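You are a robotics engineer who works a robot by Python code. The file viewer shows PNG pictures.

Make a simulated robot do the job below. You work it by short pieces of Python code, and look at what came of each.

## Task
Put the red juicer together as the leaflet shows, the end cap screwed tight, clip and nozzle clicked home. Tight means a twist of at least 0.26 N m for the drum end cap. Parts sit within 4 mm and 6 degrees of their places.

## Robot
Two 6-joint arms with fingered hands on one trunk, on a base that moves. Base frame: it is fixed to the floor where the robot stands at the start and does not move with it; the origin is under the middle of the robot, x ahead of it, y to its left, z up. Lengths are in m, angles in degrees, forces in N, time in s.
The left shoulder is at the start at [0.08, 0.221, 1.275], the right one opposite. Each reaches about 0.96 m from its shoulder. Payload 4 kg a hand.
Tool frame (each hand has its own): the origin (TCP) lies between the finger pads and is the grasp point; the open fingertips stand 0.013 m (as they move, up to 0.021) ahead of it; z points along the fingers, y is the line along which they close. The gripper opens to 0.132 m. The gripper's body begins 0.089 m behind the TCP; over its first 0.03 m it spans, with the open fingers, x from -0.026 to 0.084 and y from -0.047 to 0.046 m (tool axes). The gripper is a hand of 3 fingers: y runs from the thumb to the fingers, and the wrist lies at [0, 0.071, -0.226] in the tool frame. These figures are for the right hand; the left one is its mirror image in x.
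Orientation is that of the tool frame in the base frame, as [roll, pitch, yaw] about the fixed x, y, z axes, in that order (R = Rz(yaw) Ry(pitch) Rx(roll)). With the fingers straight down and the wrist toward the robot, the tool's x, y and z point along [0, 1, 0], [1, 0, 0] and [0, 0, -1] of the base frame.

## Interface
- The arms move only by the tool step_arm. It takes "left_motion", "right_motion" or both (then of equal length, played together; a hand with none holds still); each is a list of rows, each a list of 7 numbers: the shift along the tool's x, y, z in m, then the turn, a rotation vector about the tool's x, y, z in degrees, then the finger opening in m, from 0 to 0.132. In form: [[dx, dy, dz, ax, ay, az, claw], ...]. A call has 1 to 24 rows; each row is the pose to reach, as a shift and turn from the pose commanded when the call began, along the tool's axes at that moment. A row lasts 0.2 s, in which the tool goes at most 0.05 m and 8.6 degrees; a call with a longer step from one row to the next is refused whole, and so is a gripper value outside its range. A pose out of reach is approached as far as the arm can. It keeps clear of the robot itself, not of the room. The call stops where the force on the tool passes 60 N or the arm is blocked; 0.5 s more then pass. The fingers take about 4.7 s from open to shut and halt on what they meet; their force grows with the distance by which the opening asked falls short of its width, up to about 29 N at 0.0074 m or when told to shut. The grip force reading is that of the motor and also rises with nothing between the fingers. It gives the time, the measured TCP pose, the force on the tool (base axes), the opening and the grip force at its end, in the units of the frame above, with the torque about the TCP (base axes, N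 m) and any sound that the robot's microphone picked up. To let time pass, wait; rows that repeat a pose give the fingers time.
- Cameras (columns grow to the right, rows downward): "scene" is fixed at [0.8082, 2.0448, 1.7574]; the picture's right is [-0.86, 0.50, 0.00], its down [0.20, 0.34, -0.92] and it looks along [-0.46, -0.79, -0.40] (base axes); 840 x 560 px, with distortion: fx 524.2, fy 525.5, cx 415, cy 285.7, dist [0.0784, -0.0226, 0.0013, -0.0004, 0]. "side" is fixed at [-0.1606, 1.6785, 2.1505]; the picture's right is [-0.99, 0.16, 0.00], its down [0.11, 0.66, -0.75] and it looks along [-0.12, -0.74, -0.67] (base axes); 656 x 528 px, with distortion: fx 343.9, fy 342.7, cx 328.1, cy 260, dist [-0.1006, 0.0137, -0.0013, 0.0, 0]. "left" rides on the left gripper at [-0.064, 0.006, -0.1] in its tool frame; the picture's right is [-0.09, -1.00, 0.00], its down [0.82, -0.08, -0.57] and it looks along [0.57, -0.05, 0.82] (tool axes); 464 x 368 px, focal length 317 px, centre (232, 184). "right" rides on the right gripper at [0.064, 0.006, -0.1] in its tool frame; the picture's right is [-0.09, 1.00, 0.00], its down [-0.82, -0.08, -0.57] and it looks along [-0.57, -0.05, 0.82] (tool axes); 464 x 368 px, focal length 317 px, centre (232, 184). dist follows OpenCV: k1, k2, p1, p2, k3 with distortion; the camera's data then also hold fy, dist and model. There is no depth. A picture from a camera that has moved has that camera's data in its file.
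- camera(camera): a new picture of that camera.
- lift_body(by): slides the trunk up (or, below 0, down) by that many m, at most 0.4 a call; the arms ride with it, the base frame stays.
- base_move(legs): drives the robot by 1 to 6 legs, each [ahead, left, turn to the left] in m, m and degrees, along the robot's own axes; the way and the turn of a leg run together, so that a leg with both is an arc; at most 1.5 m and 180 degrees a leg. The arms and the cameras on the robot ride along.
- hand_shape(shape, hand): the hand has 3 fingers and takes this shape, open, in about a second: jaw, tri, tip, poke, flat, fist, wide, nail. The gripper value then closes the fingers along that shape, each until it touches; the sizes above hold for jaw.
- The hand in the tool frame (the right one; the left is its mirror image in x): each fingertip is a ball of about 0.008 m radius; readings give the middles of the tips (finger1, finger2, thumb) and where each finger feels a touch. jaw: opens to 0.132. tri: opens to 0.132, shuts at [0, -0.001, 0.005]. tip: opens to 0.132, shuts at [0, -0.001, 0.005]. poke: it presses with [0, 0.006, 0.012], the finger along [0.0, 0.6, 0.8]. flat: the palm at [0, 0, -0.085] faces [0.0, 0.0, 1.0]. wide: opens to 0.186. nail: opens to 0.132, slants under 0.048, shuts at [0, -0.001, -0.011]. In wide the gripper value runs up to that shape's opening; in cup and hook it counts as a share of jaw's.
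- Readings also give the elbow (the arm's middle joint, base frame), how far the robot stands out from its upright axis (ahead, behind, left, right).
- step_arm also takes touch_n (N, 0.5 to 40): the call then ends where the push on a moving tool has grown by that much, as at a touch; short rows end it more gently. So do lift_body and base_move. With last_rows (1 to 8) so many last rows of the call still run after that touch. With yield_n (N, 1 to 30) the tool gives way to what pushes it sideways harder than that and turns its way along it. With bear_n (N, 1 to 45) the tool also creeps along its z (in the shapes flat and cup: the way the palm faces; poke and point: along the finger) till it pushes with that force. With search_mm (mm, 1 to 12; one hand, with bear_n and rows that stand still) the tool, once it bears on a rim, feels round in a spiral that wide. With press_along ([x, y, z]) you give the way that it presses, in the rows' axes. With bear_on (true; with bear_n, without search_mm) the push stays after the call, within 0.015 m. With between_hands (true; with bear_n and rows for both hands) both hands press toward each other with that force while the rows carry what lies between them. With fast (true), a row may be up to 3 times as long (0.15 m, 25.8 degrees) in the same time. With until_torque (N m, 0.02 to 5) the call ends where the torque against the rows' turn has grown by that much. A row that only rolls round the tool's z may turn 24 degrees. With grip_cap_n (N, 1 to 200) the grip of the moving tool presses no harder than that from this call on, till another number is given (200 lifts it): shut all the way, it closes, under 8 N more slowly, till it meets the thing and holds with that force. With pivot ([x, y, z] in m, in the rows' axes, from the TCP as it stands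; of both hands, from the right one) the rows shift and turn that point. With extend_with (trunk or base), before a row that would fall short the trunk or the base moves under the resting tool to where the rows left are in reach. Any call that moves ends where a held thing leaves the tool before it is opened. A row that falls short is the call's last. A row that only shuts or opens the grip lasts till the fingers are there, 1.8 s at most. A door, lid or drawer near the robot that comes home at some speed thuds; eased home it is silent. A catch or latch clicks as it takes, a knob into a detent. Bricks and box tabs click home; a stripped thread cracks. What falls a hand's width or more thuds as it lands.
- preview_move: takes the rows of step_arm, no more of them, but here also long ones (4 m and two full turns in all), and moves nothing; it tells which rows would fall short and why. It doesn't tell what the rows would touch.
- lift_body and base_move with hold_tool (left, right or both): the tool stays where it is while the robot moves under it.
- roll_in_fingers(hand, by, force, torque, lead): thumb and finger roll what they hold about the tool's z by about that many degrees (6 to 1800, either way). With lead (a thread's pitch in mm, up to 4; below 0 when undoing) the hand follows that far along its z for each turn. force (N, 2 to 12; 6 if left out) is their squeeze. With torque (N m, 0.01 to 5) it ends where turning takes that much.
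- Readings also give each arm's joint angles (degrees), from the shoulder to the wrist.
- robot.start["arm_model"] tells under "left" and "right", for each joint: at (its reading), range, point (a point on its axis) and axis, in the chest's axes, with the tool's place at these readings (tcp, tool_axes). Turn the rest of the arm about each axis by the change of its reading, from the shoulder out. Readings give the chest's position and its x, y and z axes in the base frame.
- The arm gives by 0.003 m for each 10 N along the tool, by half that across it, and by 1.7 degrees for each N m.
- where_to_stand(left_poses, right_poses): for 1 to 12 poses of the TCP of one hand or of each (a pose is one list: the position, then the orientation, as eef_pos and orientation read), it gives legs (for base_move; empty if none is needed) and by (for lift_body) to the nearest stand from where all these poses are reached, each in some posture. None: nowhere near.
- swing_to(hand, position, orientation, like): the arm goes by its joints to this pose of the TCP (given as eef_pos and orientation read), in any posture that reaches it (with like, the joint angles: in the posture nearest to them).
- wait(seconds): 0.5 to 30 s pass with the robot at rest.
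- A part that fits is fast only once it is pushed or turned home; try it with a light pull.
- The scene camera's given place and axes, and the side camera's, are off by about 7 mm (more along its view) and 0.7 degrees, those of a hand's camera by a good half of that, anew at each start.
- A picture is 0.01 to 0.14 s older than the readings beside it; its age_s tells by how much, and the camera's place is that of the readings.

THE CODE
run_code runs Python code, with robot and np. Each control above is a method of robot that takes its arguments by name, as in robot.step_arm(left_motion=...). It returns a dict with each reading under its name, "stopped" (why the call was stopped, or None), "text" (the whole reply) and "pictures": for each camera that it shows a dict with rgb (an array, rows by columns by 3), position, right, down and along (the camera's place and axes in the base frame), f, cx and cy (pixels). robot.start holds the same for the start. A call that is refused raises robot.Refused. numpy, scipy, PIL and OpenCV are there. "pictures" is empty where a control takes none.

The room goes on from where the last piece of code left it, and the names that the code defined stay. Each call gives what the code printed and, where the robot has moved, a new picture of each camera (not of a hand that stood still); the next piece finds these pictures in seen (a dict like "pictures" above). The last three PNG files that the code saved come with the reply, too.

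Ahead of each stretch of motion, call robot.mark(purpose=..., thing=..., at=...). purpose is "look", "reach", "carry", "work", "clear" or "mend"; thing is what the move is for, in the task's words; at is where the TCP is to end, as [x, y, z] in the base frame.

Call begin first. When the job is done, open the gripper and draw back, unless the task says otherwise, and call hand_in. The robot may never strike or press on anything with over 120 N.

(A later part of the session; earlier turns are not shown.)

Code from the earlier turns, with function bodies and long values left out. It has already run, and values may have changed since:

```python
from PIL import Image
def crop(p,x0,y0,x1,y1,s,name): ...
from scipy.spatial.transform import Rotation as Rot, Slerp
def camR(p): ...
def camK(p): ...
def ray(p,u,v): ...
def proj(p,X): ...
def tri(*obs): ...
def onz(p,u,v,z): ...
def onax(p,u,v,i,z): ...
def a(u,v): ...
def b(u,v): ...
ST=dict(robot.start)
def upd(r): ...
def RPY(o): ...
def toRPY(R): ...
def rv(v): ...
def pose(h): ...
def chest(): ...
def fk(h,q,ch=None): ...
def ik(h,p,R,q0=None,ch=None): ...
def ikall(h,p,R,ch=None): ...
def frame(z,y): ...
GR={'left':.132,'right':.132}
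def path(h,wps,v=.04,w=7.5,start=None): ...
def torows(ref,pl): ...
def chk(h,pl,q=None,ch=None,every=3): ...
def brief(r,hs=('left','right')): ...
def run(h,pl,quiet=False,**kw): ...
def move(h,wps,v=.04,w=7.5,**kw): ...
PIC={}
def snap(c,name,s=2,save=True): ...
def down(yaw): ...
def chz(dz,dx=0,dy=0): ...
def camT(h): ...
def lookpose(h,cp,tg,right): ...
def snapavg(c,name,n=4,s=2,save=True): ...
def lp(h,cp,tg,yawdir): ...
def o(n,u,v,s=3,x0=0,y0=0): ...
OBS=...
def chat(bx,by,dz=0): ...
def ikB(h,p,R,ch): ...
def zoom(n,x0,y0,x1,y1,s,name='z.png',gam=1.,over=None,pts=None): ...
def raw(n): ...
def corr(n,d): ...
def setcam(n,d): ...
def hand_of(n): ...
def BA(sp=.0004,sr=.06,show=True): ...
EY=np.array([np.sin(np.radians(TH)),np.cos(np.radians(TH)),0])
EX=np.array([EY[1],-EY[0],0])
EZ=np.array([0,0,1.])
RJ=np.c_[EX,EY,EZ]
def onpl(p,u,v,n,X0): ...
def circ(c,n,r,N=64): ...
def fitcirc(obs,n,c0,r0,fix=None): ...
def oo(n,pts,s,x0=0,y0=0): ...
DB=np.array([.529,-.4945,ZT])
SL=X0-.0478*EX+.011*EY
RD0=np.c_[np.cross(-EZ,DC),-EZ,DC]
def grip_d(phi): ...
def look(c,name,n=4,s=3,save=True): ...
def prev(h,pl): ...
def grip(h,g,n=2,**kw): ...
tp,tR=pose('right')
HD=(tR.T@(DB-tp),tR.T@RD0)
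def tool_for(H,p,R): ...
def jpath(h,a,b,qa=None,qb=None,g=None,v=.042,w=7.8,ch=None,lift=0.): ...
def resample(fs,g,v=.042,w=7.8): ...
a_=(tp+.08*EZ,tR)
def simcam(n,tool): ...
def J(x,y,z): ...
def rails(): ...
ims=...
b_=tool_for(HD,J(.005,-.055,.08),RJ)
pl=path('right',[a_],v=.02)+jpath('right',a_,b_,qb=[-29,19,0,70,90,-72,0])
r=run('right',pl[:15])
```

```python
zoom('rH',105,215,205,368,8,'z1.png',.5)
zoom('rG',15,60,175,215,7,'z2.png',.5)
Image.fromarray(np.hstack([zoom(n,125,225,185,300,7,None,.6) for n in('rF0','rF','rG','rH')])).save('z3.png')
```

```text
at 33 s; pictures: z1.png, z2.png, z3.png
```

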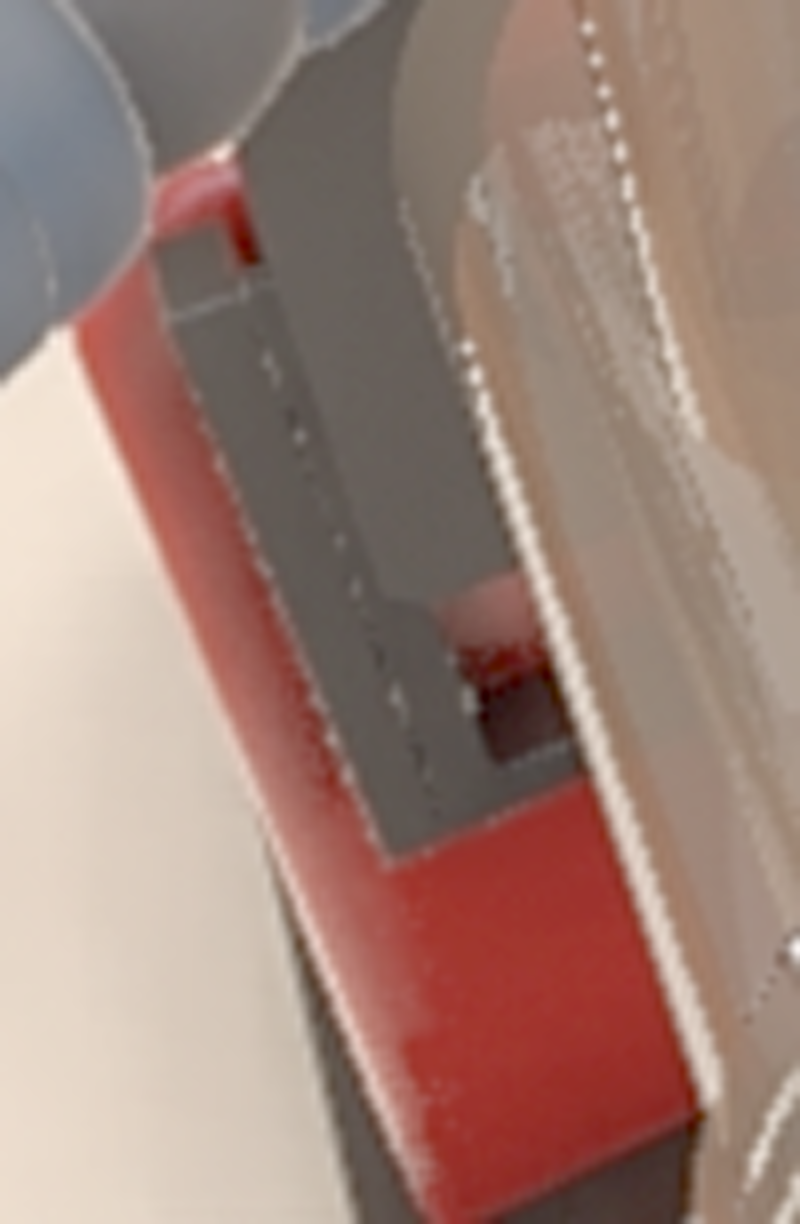

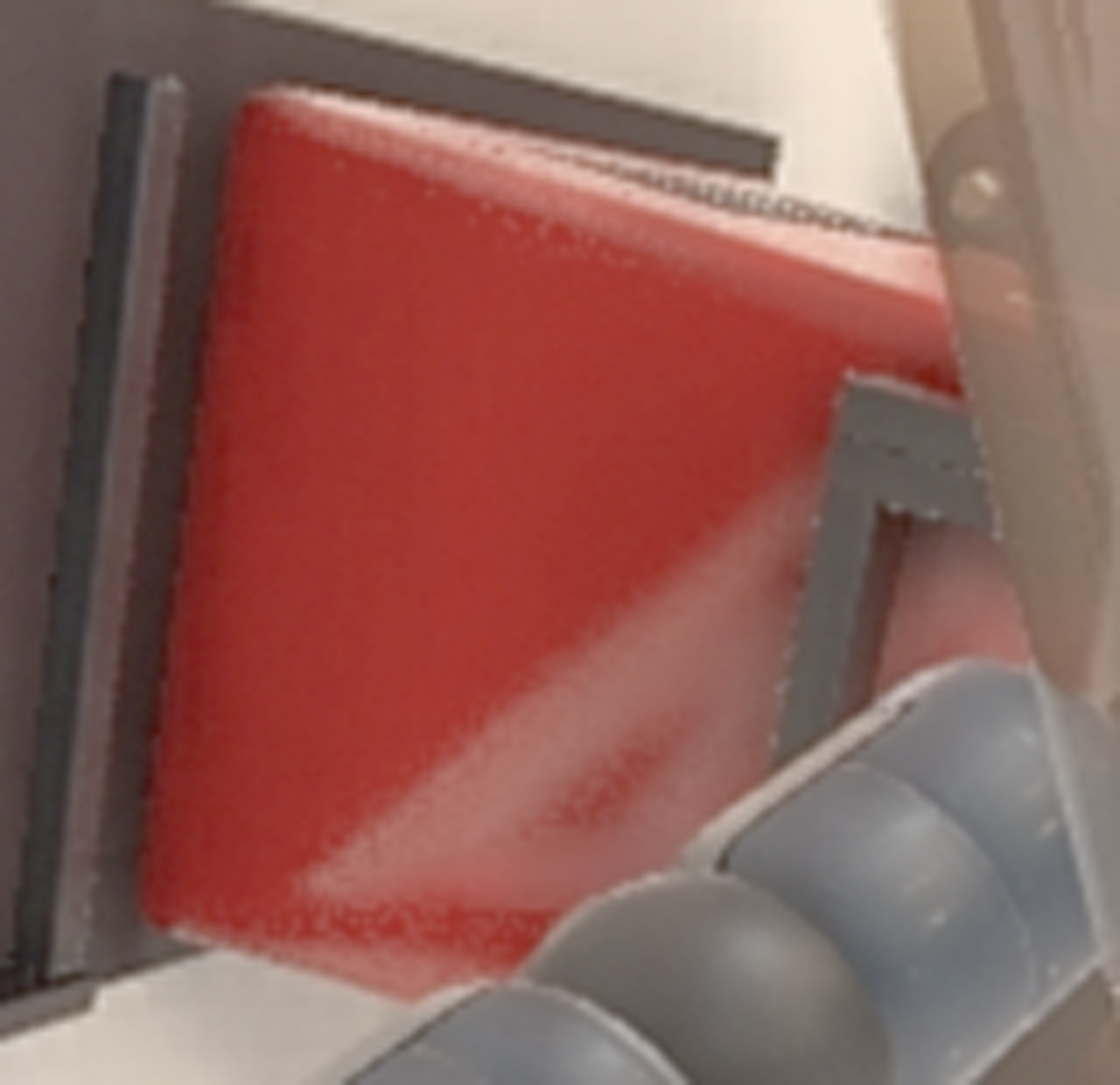

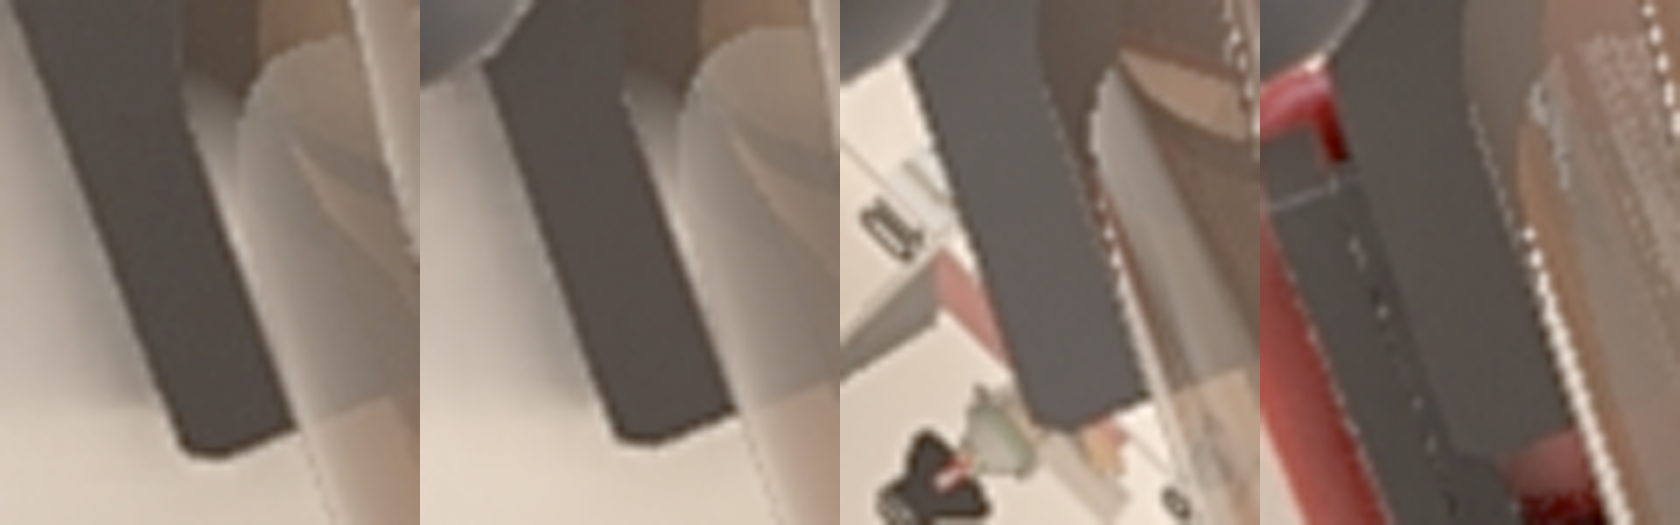

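```python
OBS['botoutN']=[('rA',806,340,6,290,20),('rH',390,866,8,105,215),('rG',848,376,7,15,60)]
OBS['inbotN']=[('rA',752,425,6,290,20),('rH',495,767,8,105,215),('rG',880,506,7,15,60)]
OBS['plateNL']=[('rD',1030,1078),('rG',779,135,7,15,60)]
OBS['plateFR']+=[('rE',327,812)]
OBS['flFR']+=[('rE',452,375)]
OBS['gt1']=[('r1',826,979),('rH',1015,202)]
OBS['gt2']=[('r1',536,869),('rH',1206,258),('rA',458,1098)][:2]
OBS['ridge1N']=[('rA',563,115,6,290,20),('rG',166,76,7,15,60)]
PT=BA()
X0=PT['railFout']
for k in('botoutN','inbotN'):print(k,RJ.T@(PT[k]-SL))
print('railFout',RJ.T@(PT['railFout']-SL),RJ.T@(PT['railFback']-SL))
t=onpl(*o('rH',170,320,8,105,215),EY,PT['botoutN']);print('top near',RJ.T@(t-SL))
for u,v in[(150,245),(220,222),(240,268),(248,296)]: print(RJ.T@(onpl(*o('rH',u,v,8,105,215),EZ,t)-SL))
```

```text
right [ 0.003  -0.0027  0.0033 -0.1209  0.0918 -0.2353] [0.0008 0.0009 0.0008 0.1441 0.1204 0.0958]
left [-0.  0. -0.  0.  0.  0.] [0.0025 0.0025 0.0025 0.3    0.3    0.3   ]
rms px 0.3254424490499597
leafBR [ 0.6925 -0.3384  0.8418] [0.7, 0.9, 0.4, 0.1, 0.6]
gridBR [ 0.6961 -0.3305  0.8488] [0.6, 0.7, 0.5, 0.8]
g43 [ 0.7386 -0.3321  0.9262] [0.4, 0.4, 0.3, 0.3]
g42 [ 0.7828 -0.3349  1.0023] [0.7, 0.9, 0.6]
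gb3 [ 0.7006 -0.2306  0.852 ] [0.2, 0.5, 0.4]
leafBL [0.7136 0.0781 0.8472] [0.3, 0.3]
gridBL [0.7173 0.0691 0.8524] [0.0, 0.1]
div [ 0.6238 -0.2829  0.8511] [0.1, 0.1]
plateFR [ 0.6251 -0.413   0.8461] [0.1, 0.6, 0.4]
flFR [ 0.5724 -0.5303  0.8431] [0.5, 0.3, 0.2]
flNR [ 0.4941 -0.5382  0.8431] [0.2, 0.1]
captop [ 0.735  -0.4695  0.9261] [0.4, 0.8, 0.9]
scrtop [ 0.8931 -0.514   0.9083] [0.3, 0.4]
stand [ 0.8816 -0.3509  0.8428] [0.8, 0.5, 0.9]
railFout [ 0.6157 -0.1743  1.036 ] [0.2, 0.1]
railFback [ 0.6162 -0.1634  1.0348] [0.5, 0.4]
botoutN [ 0.5205 -0.1691  0.9479] [0.4, 0.5, 0.5]
inbotN [ 0.5343 -0.1703  0.956 ] [0.4, 0.3, 0.4]
plateNL [ 0.5059 -0.0154  0.8548] [0.1, 0.1]
gt1 [ 0.8427 -0.036   1.0769] [0.2, 0.2]
gt2 [ 0.8357 -0.1372  1.0783] [0.0, 0.0]
ridge1N [ 0.5075 -0.1741  0.855 ] [0.4, 0.3]
botoutN [-0.0476 -0.012  -0.0496]
inbotN [-0.0337 -0.0123 -0.0415]
railFout [ 0.0477 -0.0117  0.0385] [ 0.0477 -0.0007  0.0373]
top near [-0.0472 -0.012   0.0376]
[-0.0473 -0.0012  0.0376]
[-0.0408 -0.0015  0.0376]
[-0.0402 -0.0086  0.0376]
[-0.0402 -0.0126  0.0376]
at 33 s; pictures: none, as the robot has not moved
```

```python
SL=J(0.0001,-.001,-.0017);ZT=.8402
DB=np.array([.5292,-.4944,ZT]);tp,tR=PIC['rF']['tool'];HD=(tR.T@(DB-tp),tR.T@RD0)
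def objpose(h,H):
    tp,tR=pose(h);return tp+tR@H[0],tR@H[1]
def rep(h,H):
    p,R=objpose(h,H);print('obj in J',RJ.T@(p-SL),'rot',np.degrees(Rot.from_matrix(RJ.T@R).as_rotvec()),'F',RJ.T@ST[h+'_wrist_force'],'M',RJ.T@ST[h+'_moment'])
def flange(h='right'):
    p,R=objpose(h,HD);return [np.array([p+R@[x,y,z] for x,z in[(-.04,.04),(-.04,-.037),(-.037,-.04),(.037,-.04),(.04,-.037),(.04,.04)]]) for y in(0,-.005)]
move('right',[tool_for(HD,J(0,-.02,.094),RJ),tool_for(HD,J(0,-.0005,.089),RJ)],v=.012)
rep('right',HD);look('right','rI',save=False)
Image.fromarray(np.hstack([zoom('rI',115,235,205,368,8,None,.5),zoom('rI',115,235,205,368,8,None,.5,over=rails()+flange())])).save('z1.png')
```

```text
t 34.8 stopped: None
right eef_pos=[0.563, -0.2149, 1.1455] orientation=[169.8, -89.5, 72.2] wrist_force=[0.2, -0.4, -1.8] moment=[-0.04, 0.0, -0.04] width=0.0381 grip_force=29.2 joint angles=[-29.0, 19.0, 0.0, 68.4, 90.3, -72.9, -2.4]
   right_touch : [[0.0125, 0.0211, 0.0045], [-0.0116, 0.0217, 0.0032], [0.0003, -0.0205, 0.0045]]
   right joints allow a turn about the tool's z of : [100.0, -220.0]
obj in J [-0.0014 -0.0009  0.0882] rot [-0.384   0.1256  0.1393] F [ 0.223  -0.3877 -1.8   ] M [-0.0399 -0.0023 -0.04  ]
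at 35 s; pictures: scene, right, side, z1.png
```

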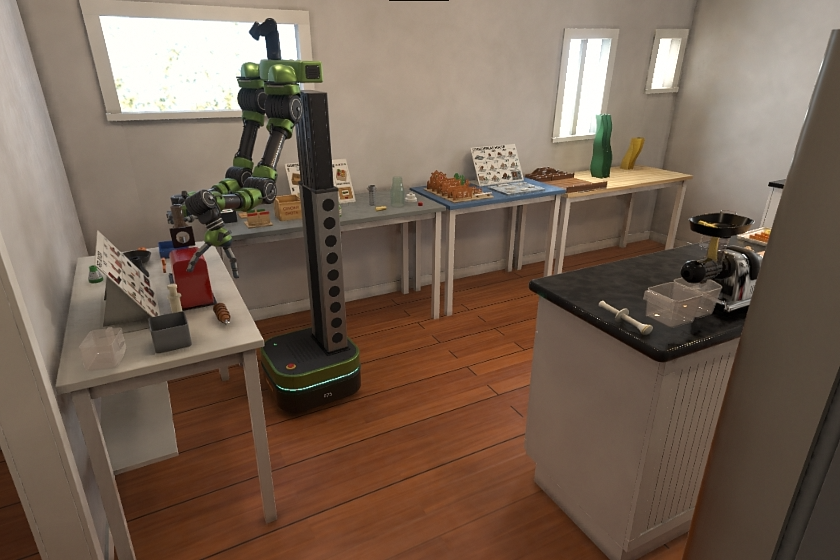

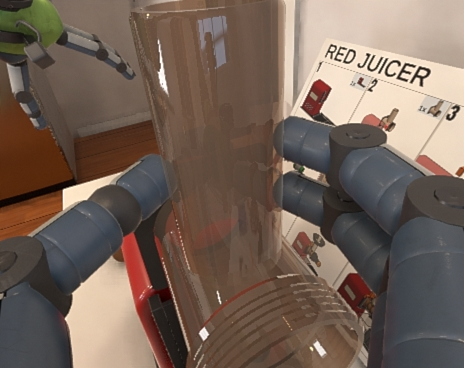

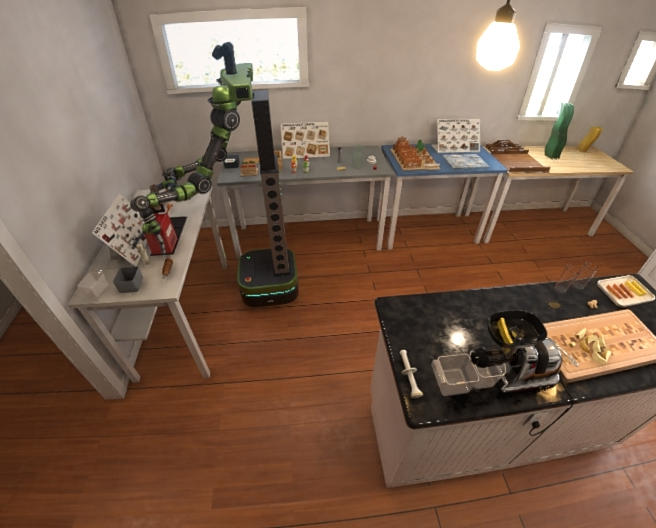

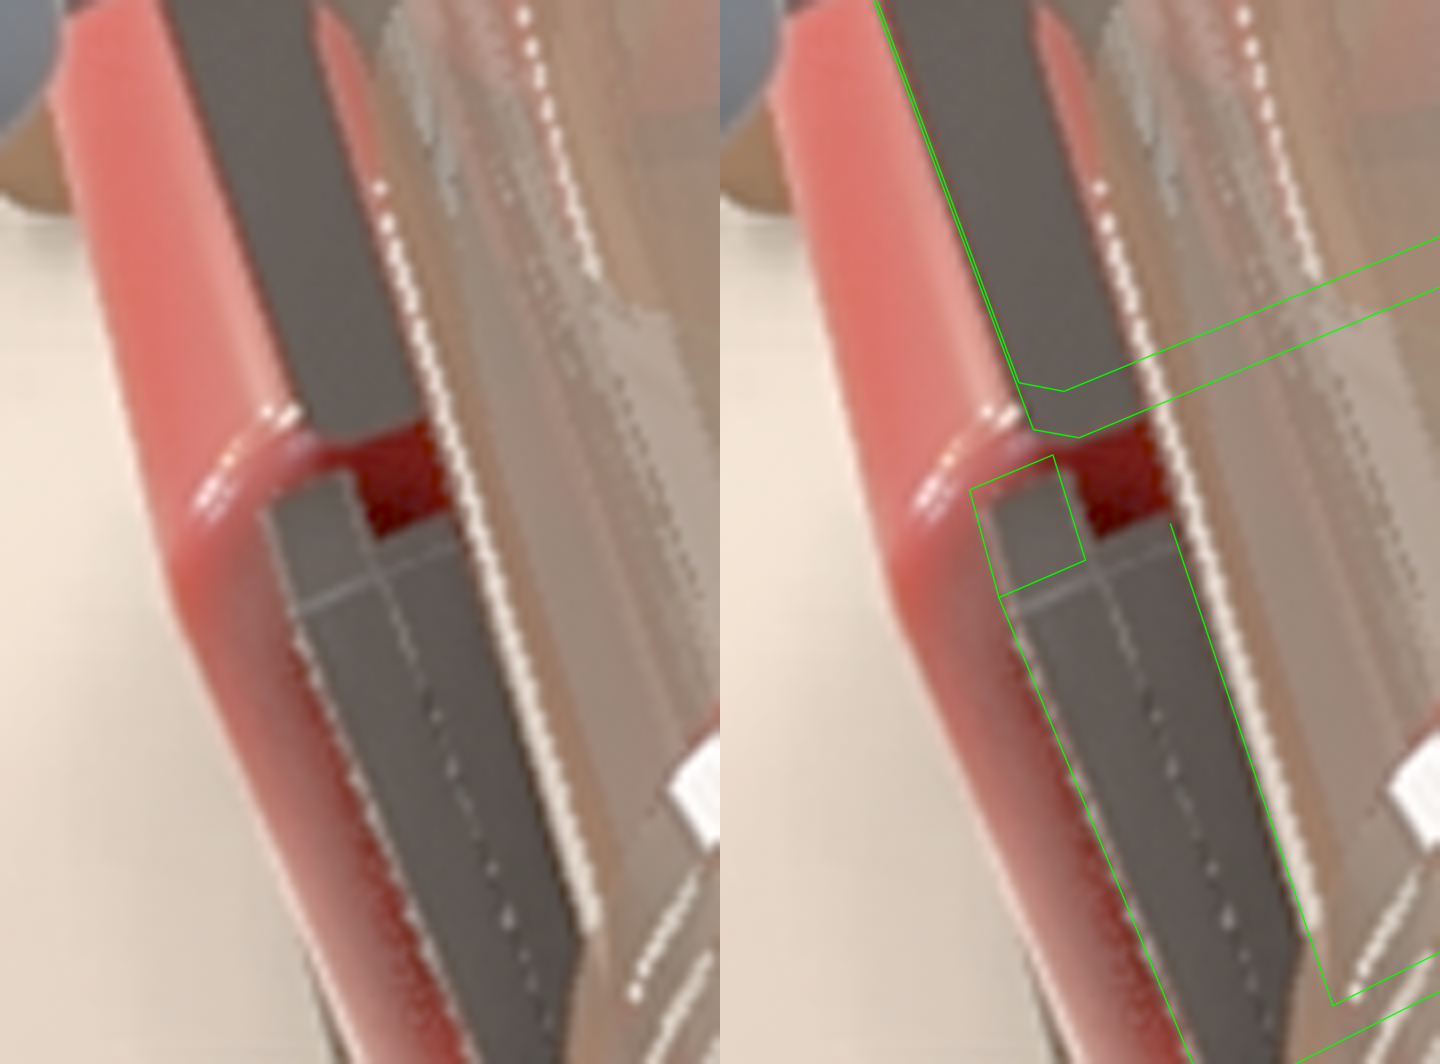

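```python
r=move('right',[tool_for(HD,J(.001,-.0008,.084),RJ),tool_for(HD,J(.001,-.0008,.062),RJ)],v=.003,touch_n=3)
rep('right',HD);look('right','rJ',save=False)
Image.fromarray(np.hstack([zoom('rJ',105,215,195,348,8,None,.5),zoom('rJ',105,215,195,348,8,None,.5,over=rails()+flange())])).save('z1.png')
```

```text
t 37.3 stopped: None
right eef_pos=[0.5658, -0.2167, 1.1203] orientation=[112.0, -89.9, 130.3] wrist_force=[-0.5, 1.1, 0.7] moment=[0.05, -0.03, 0.21] width=0.0383 grip_force=29.2 joint angles=[-28.7, 20.5, 0.0, 61.4, 92.3, -73.7, -8.6]
   right_touch : [[0.0116, 0.0215, 0.0039], [-0.0107, 0.0207, 0.0038], [-0.0001, -0.0209, 0.0043]]
   right joints allow a turn about the tool's z of : [90.0, -220.0]
obj in J [ 0.0015 -0.0021  0.0634] rot [ 0.0274 -0.0684  0.4395] F [-0.5632  1.069   0.7   ] M [ 0.0517 -0.027   0.21  ]
at 37 s; pictures: scene, right, side, z1.png
```

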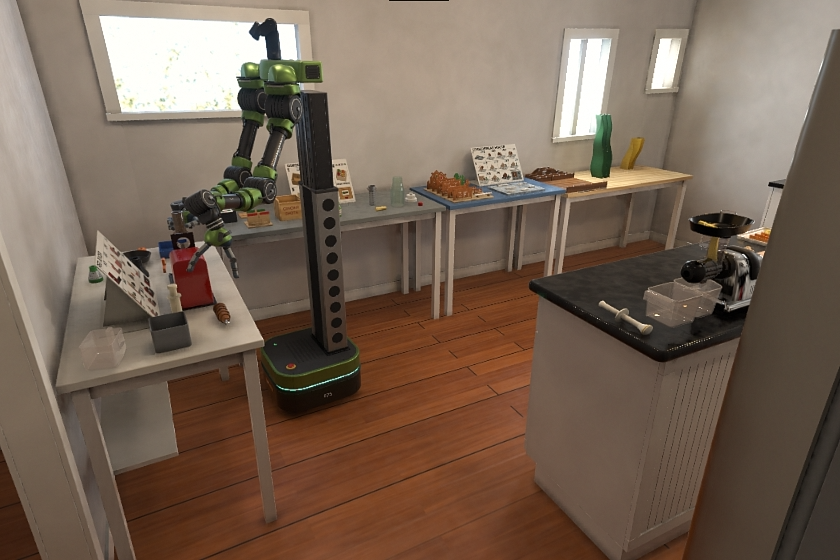

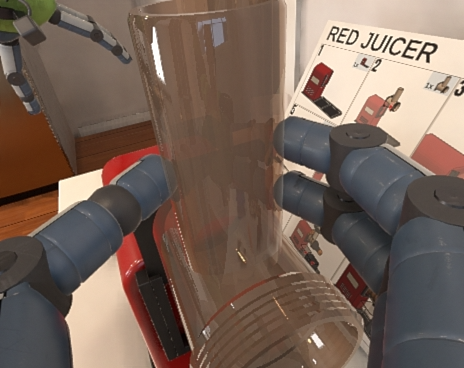

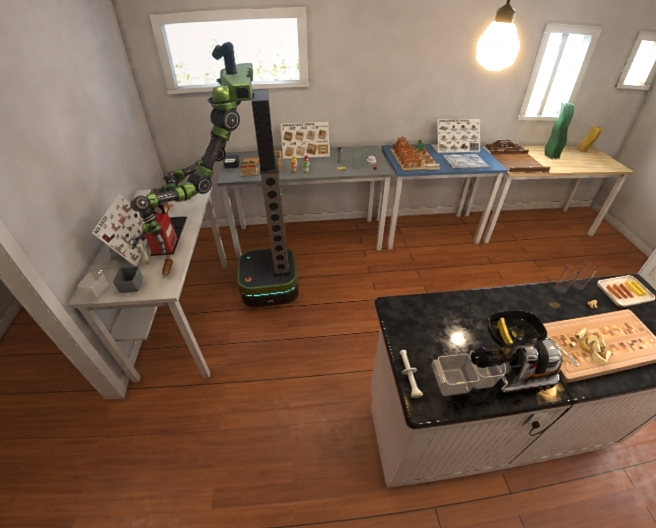

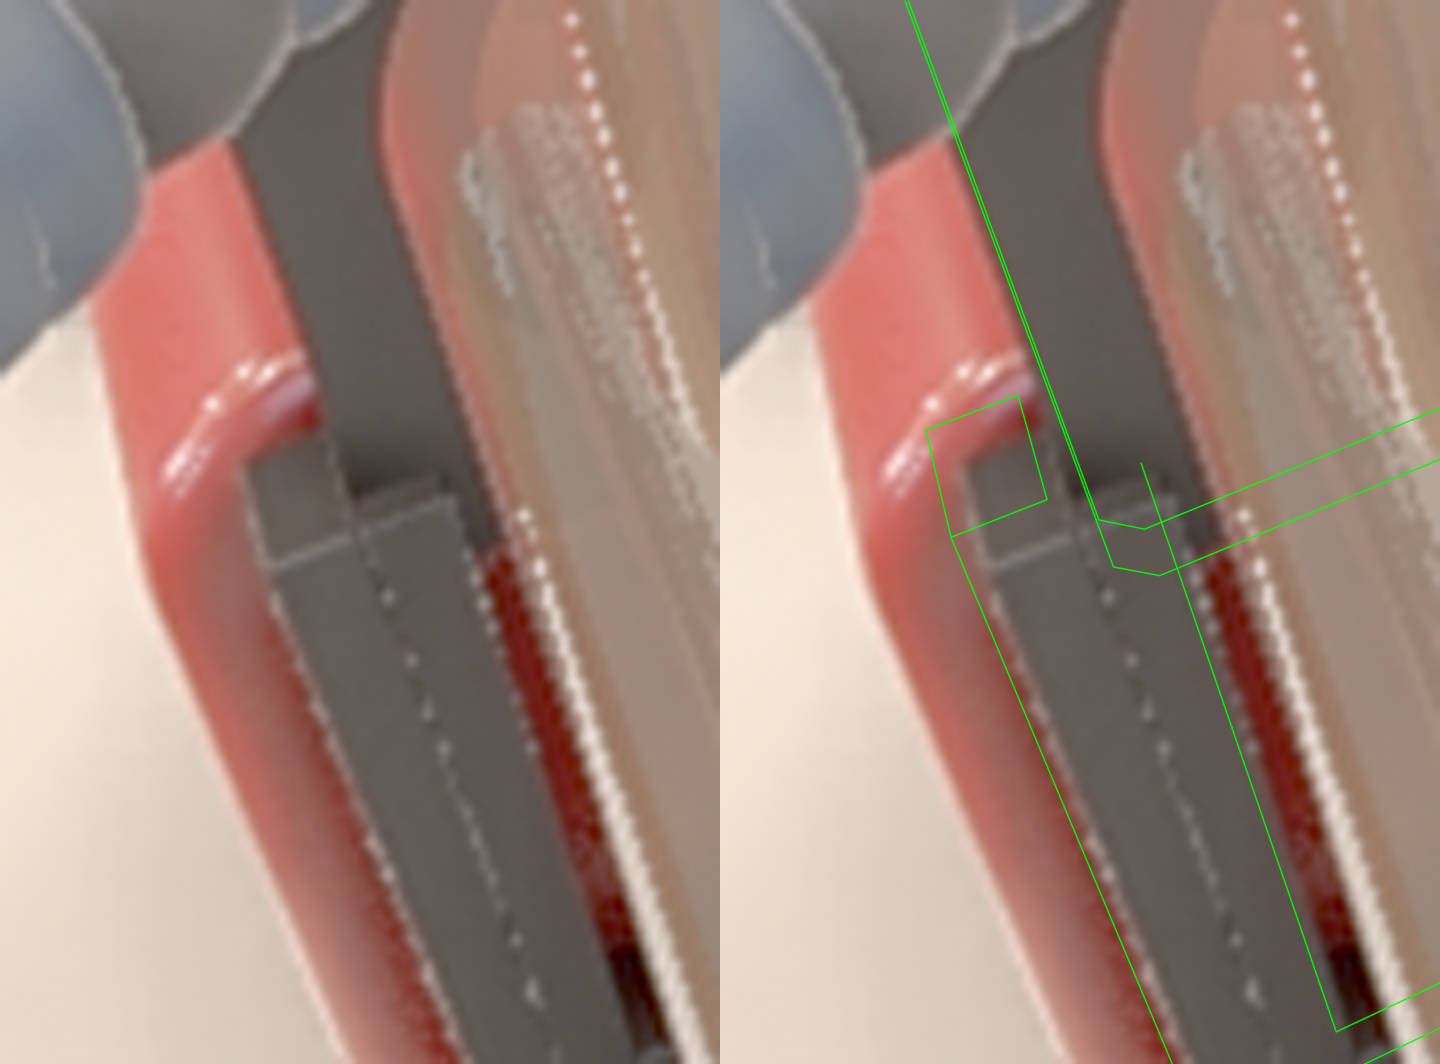

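```python
R1=rv([0,0,1.0])@RJ
r=move('right',[tool_for(HD,J(.001,-.0018,.055),R1),tool_for(HD,J(.001,-.0018,.012),R1),(*tool_for(HD,J(.001,-.0018,-.004),R1),None,.002)],v=.005,touch_n=4)
rep('right',HD);look('right','rK',save=False)
zoom('rK',0,0,464,368,3,'z1.png',.6,over=rails()+flange());
```

```text
t 41.5 stopped: None
right eef_pos=[0.5665, -0.2161, 1.0534] orientation=[65.5, -89.7, 176.9] wrist_force=[-1.0, 0.1, 4.9] moment=[0.04, -0.08, 0.23] width=0.0383 grip_force=29.1 joint angles=[-28.7, 27.5, 0.0, 38.2, 96.8, -75.4, -25.5]
   right_touch : [[0.0121, 0.0205, 0.0046], [-0.0118, 0.0214, 0.0031], [-0.0005, -0.0209, 0.0036]]
   right joints allow a turn about the tool's z of : [20.0, -140.0]
obj in J [ 0.0023 -0.0014 -0.0034] rot [ 0.0998 -0.2995  0.5397] F [-1.0041  0.0416  4.9   ] M [ 0.0446 -0.0775  0.23  ]
at 41 s; pictures: scene, right, side, z1.png
```

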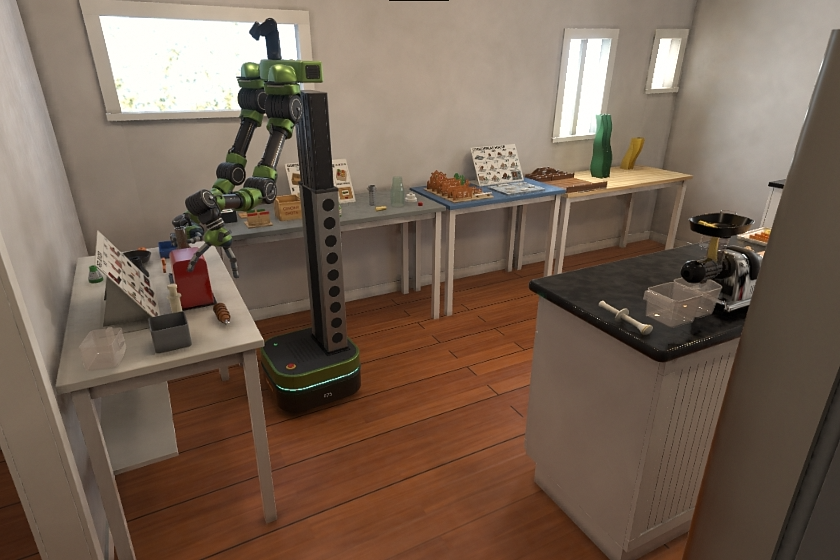

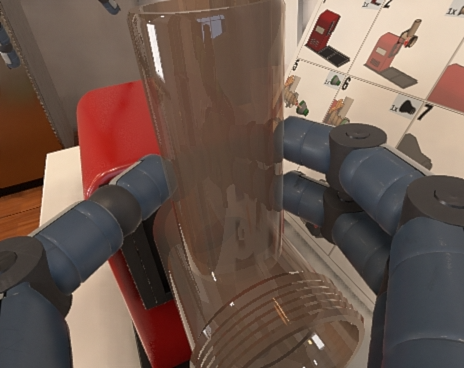

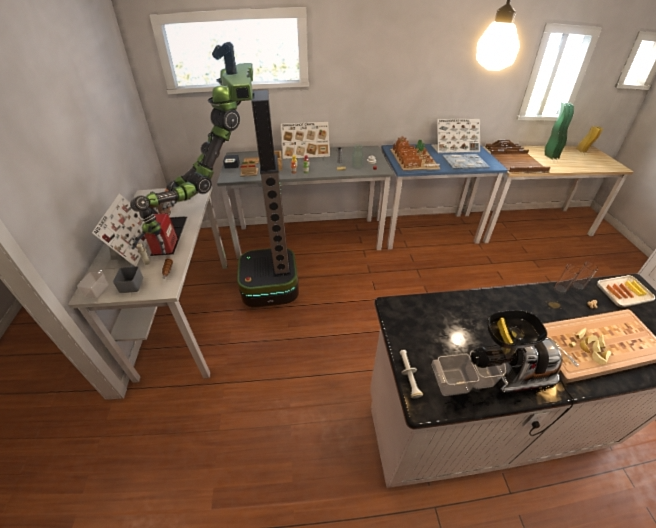

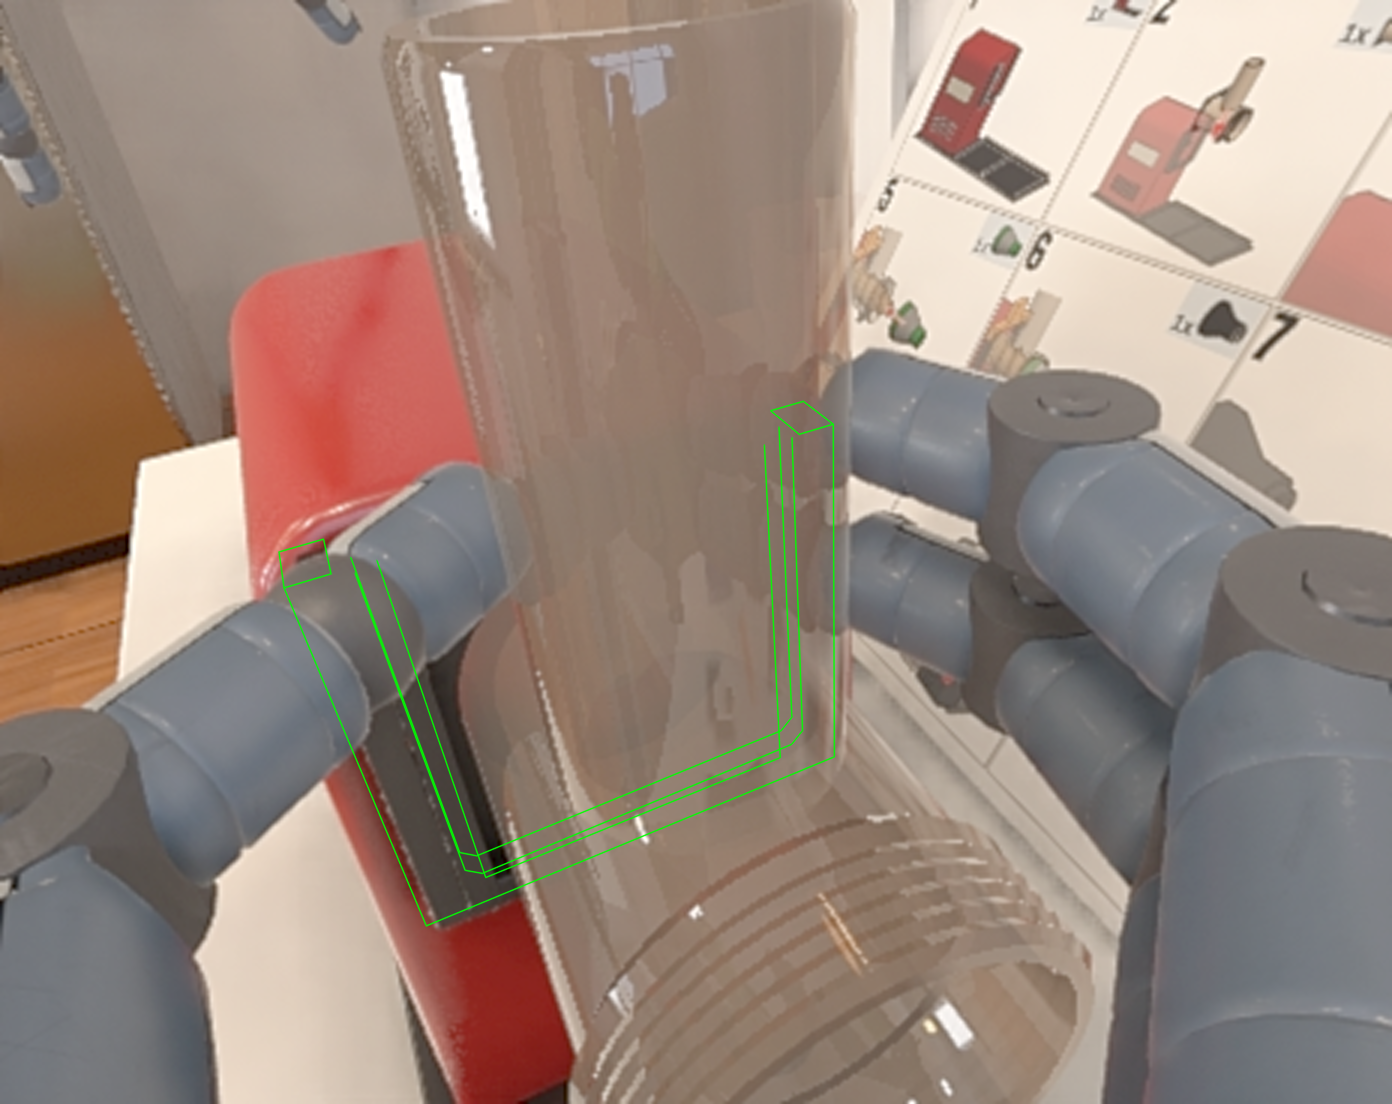

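```python
tp,tR=pose('right');back=tp-.11*tR[:,2]+.02*EZ
robot.mark(purpose='clear',thing='drum',at=back.tolist())
grip('right',.062,1)
move('right',[(back,tR,.062)],v=.03)
look('right','rL',save=False)
zoom('rL',0,0,464,368,3,'z1.png',.6,over=rails()+[circ(J(0,-.1,-.001),EY,.033),circ(J(0,-.051,.113),EZ,.021)])
Image.fromarray(np.hstack([zoom('rB',160,0,260,110,8,None,1.5),zoom('rC',335,115,405,225,8,None,1.5)])).save('z2.png')
Image.fromarray(np.hstack([zoom('rD',140,110,210,230,8,None,1.5),zoom('rE',35,60,105,180,8,None,1.5)])).save('z3.png')
```

```text
t 43.8 stopped: None
right eef_pos=[0.5667, -0.2161, 1.0538] orientation=[167.7, -89.9, 74.9] wrist_force=[-0.2, -0.4, 0.1] moment=[-0.03, 0.01, 0.0] width=0.0605 grip_force=0.0 joint angles=[-28.7, 27.1, 0.0, 39.1, 96.5, -75.3, -24.8]
   left_mean force : [0.16, 0.04, 0.01]
   right_mean force : [-0.19, -0.23, 0.42]
   right joints allow a turn about the tool's z of : [20.0, -140.0]
[[0.0122, 0.038, 0.0056], [-0.0119, 0.0382, 0.005], [-0.0005, -0.0397, 0.0034]]
t 45.3 stopped: None
right eef_pos=[0.5144, -0.3116, 1.0708] orientation=[125.2, -89.9, 117.0] wrist_force=[-0.4, -0.8, 0.3] moment=[0.0, -0.02, 0.0] width=0.0605 grip_force=0.1 joint angles=[-20.4, 7.6, 0.0, 70.8, 91.7, -82.0, -11.9]
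   right joints allow a turn about the tool's z of : [100.0, -150.0]
at 45 s; pictures: scene, right, side, z1.png, z2.png, z3.png
```

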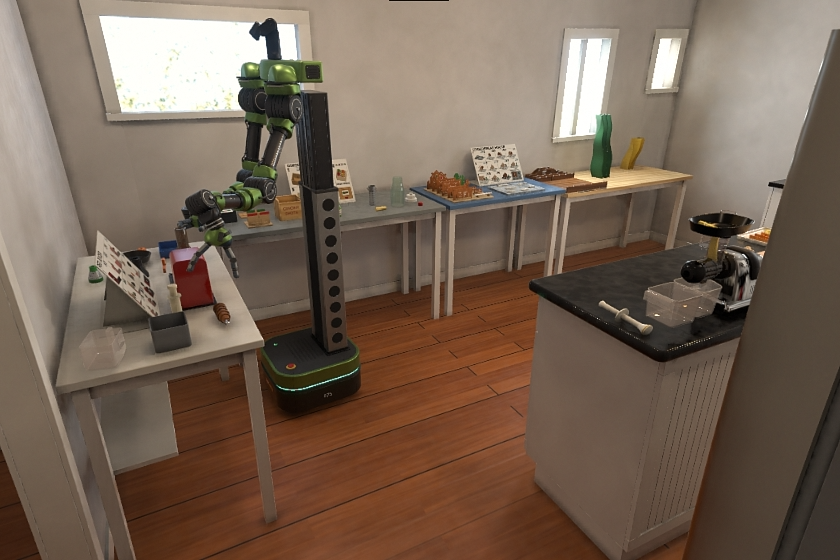

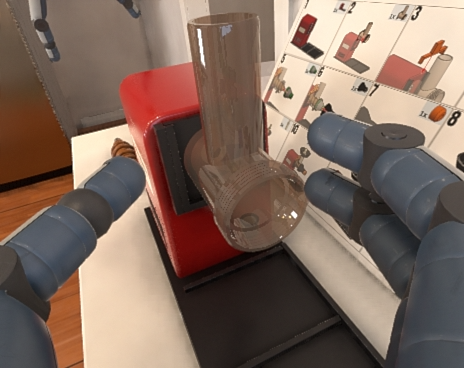

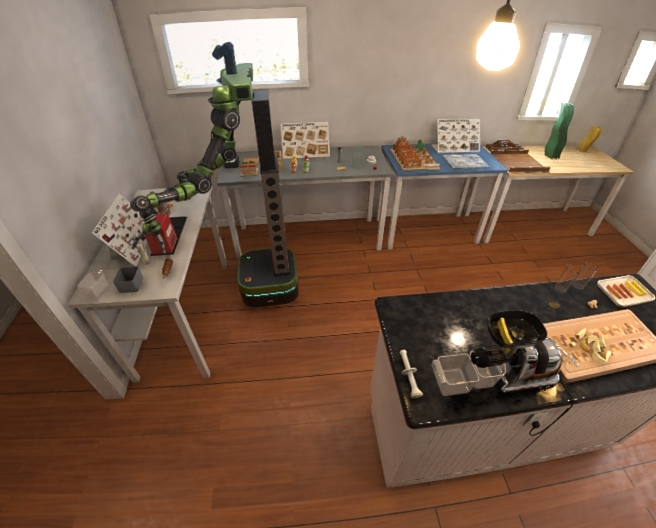

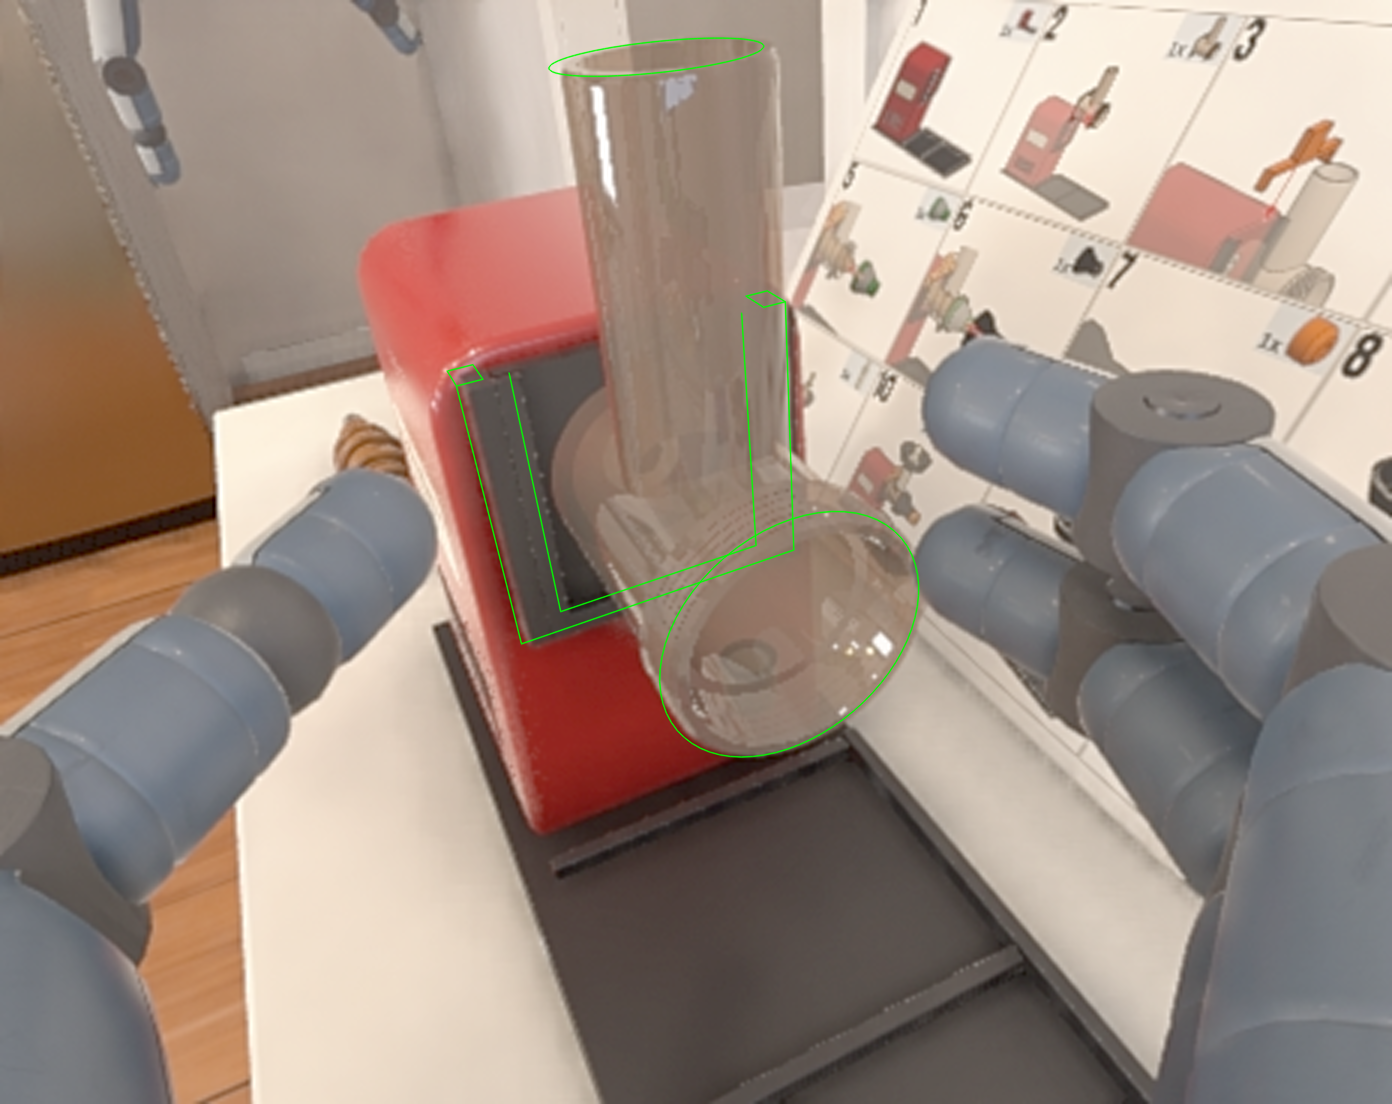

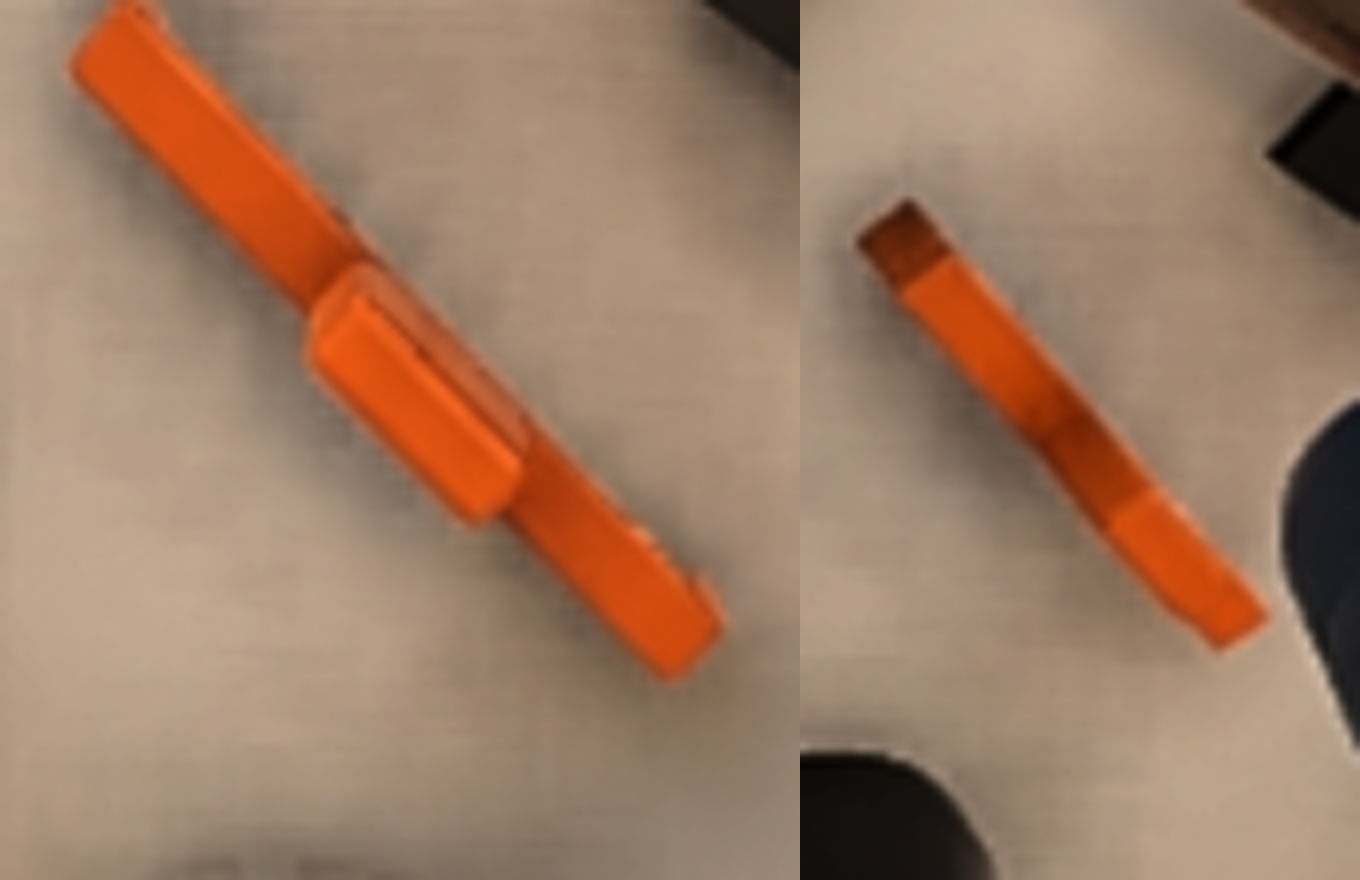

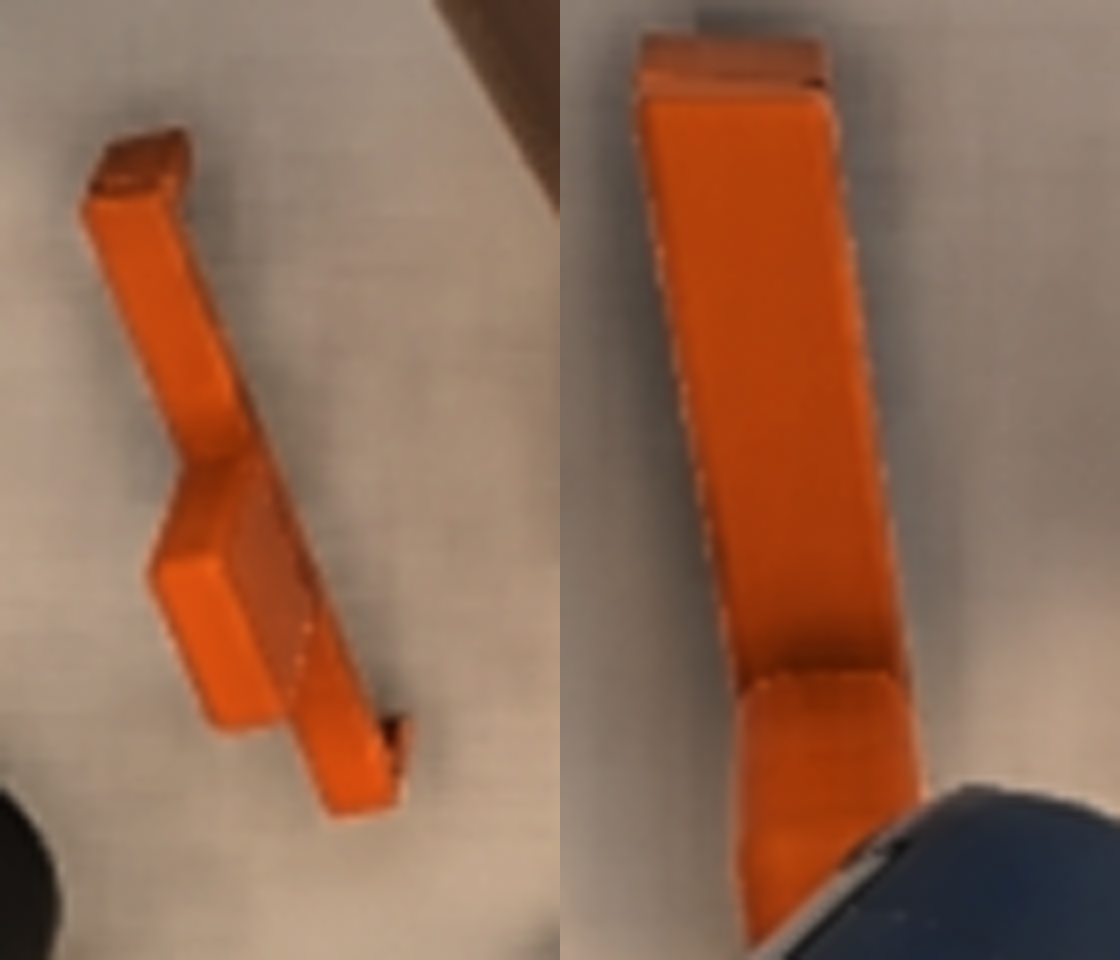

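```python
for x in[('rL',433,627),('rL',597,1103),('rL',515,865)]: print(RJ.T@(onz(*o(*x),.844)-SL))
for x in[('rD',937,623),('rD',1030,1078),('rA',1102,0),('rA',1232,175),('rB',1157,0),('rB',1392,318),('rG',0,146),('rG',379,238)]: print(x[0],RJ.T@(onz(*o(*x),.844)-SL))
for k in('gt1','gt2','gridBL','gb3'): print(k,[(n,((proj(PIC[n],PT[k])+.5)*3-.5).round(0)) for n in('rH','rI','rJ','rK','rL')])
print(RJ.T@(PT['ridge1N']-SL),RJ.T@(onz(*o('rL',552,864),PT['ridge1N'][2])-SL))
ov=[PT[k][None] for k in PT]
Image.fromarray(np.vstack([np.hstack([zoom(n,290,0,464,130,4,None,1,over=ov) for n in ns]) for ns in(('rI','rJ'),('rK','rL'))])).save('z1.png')
zoom('rL',130,100,290,310,6,'z2.png',.6,over=ov);
```

```text
[-0.0675  0.1554 -0.1518]
[-0.0701 -0.0974 -0.1518]
[-0.0691 -0.0034 -0.1518]
rD [-0.0714 -0.2481 -0.1518]
rD [-0.0719  0.1651 -0.1518]
rA [-0.0722 -0.0578 -0.1518]
rA [-0.0718  0.0314 -0.1518]
rB [-0.0714 -0.244  -0.1518]
rB [-0.0728 -0.0629 -0.1518]
rG [-0.0708 -0.0458 -0.1518]
rG [-0.0707  0.1628 -0.1518]
gt1 [('rH', array([[1015.,  202.]])), ('rI', array([[1110.,  234.]])), ('rJ', array([[1121.,  168.]])), ('rK', array([[1156.,  -20.]])), ('rL', array([[1044.,    6.]]))]
gt2 [('rH', array([[1206.,  258.]])), ('rI', array([[1345.,  310.]])), ('rJ', array([[1371.,  227.]])), ('rK', array([[1455.,  -12.]])), ('rL', array([[1233.,   17.]]))]
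gridBL [('rH', array([[697., 589.]])), ('rI', array([[742., 631.]])), ('rJ', array([[739., 599.]])), ('rK', array([[732., 507.]])), ('rL', array([[723., 437.]]))]
gb3 [('rH', array([[1038., 1012.]])), ('rI', array([[1146., 1133.]])), ('rJ', array([[1160., 1104.]])), ('rK', array([[1204., 1005.]])), ('rL', array([[1066.,  752.]]))]
[-0.0603 -0.0167 -0.1408] [-0.0574 -0.0185 -0.1408]
at 45 s; pictures: z1.png, z2.png
```

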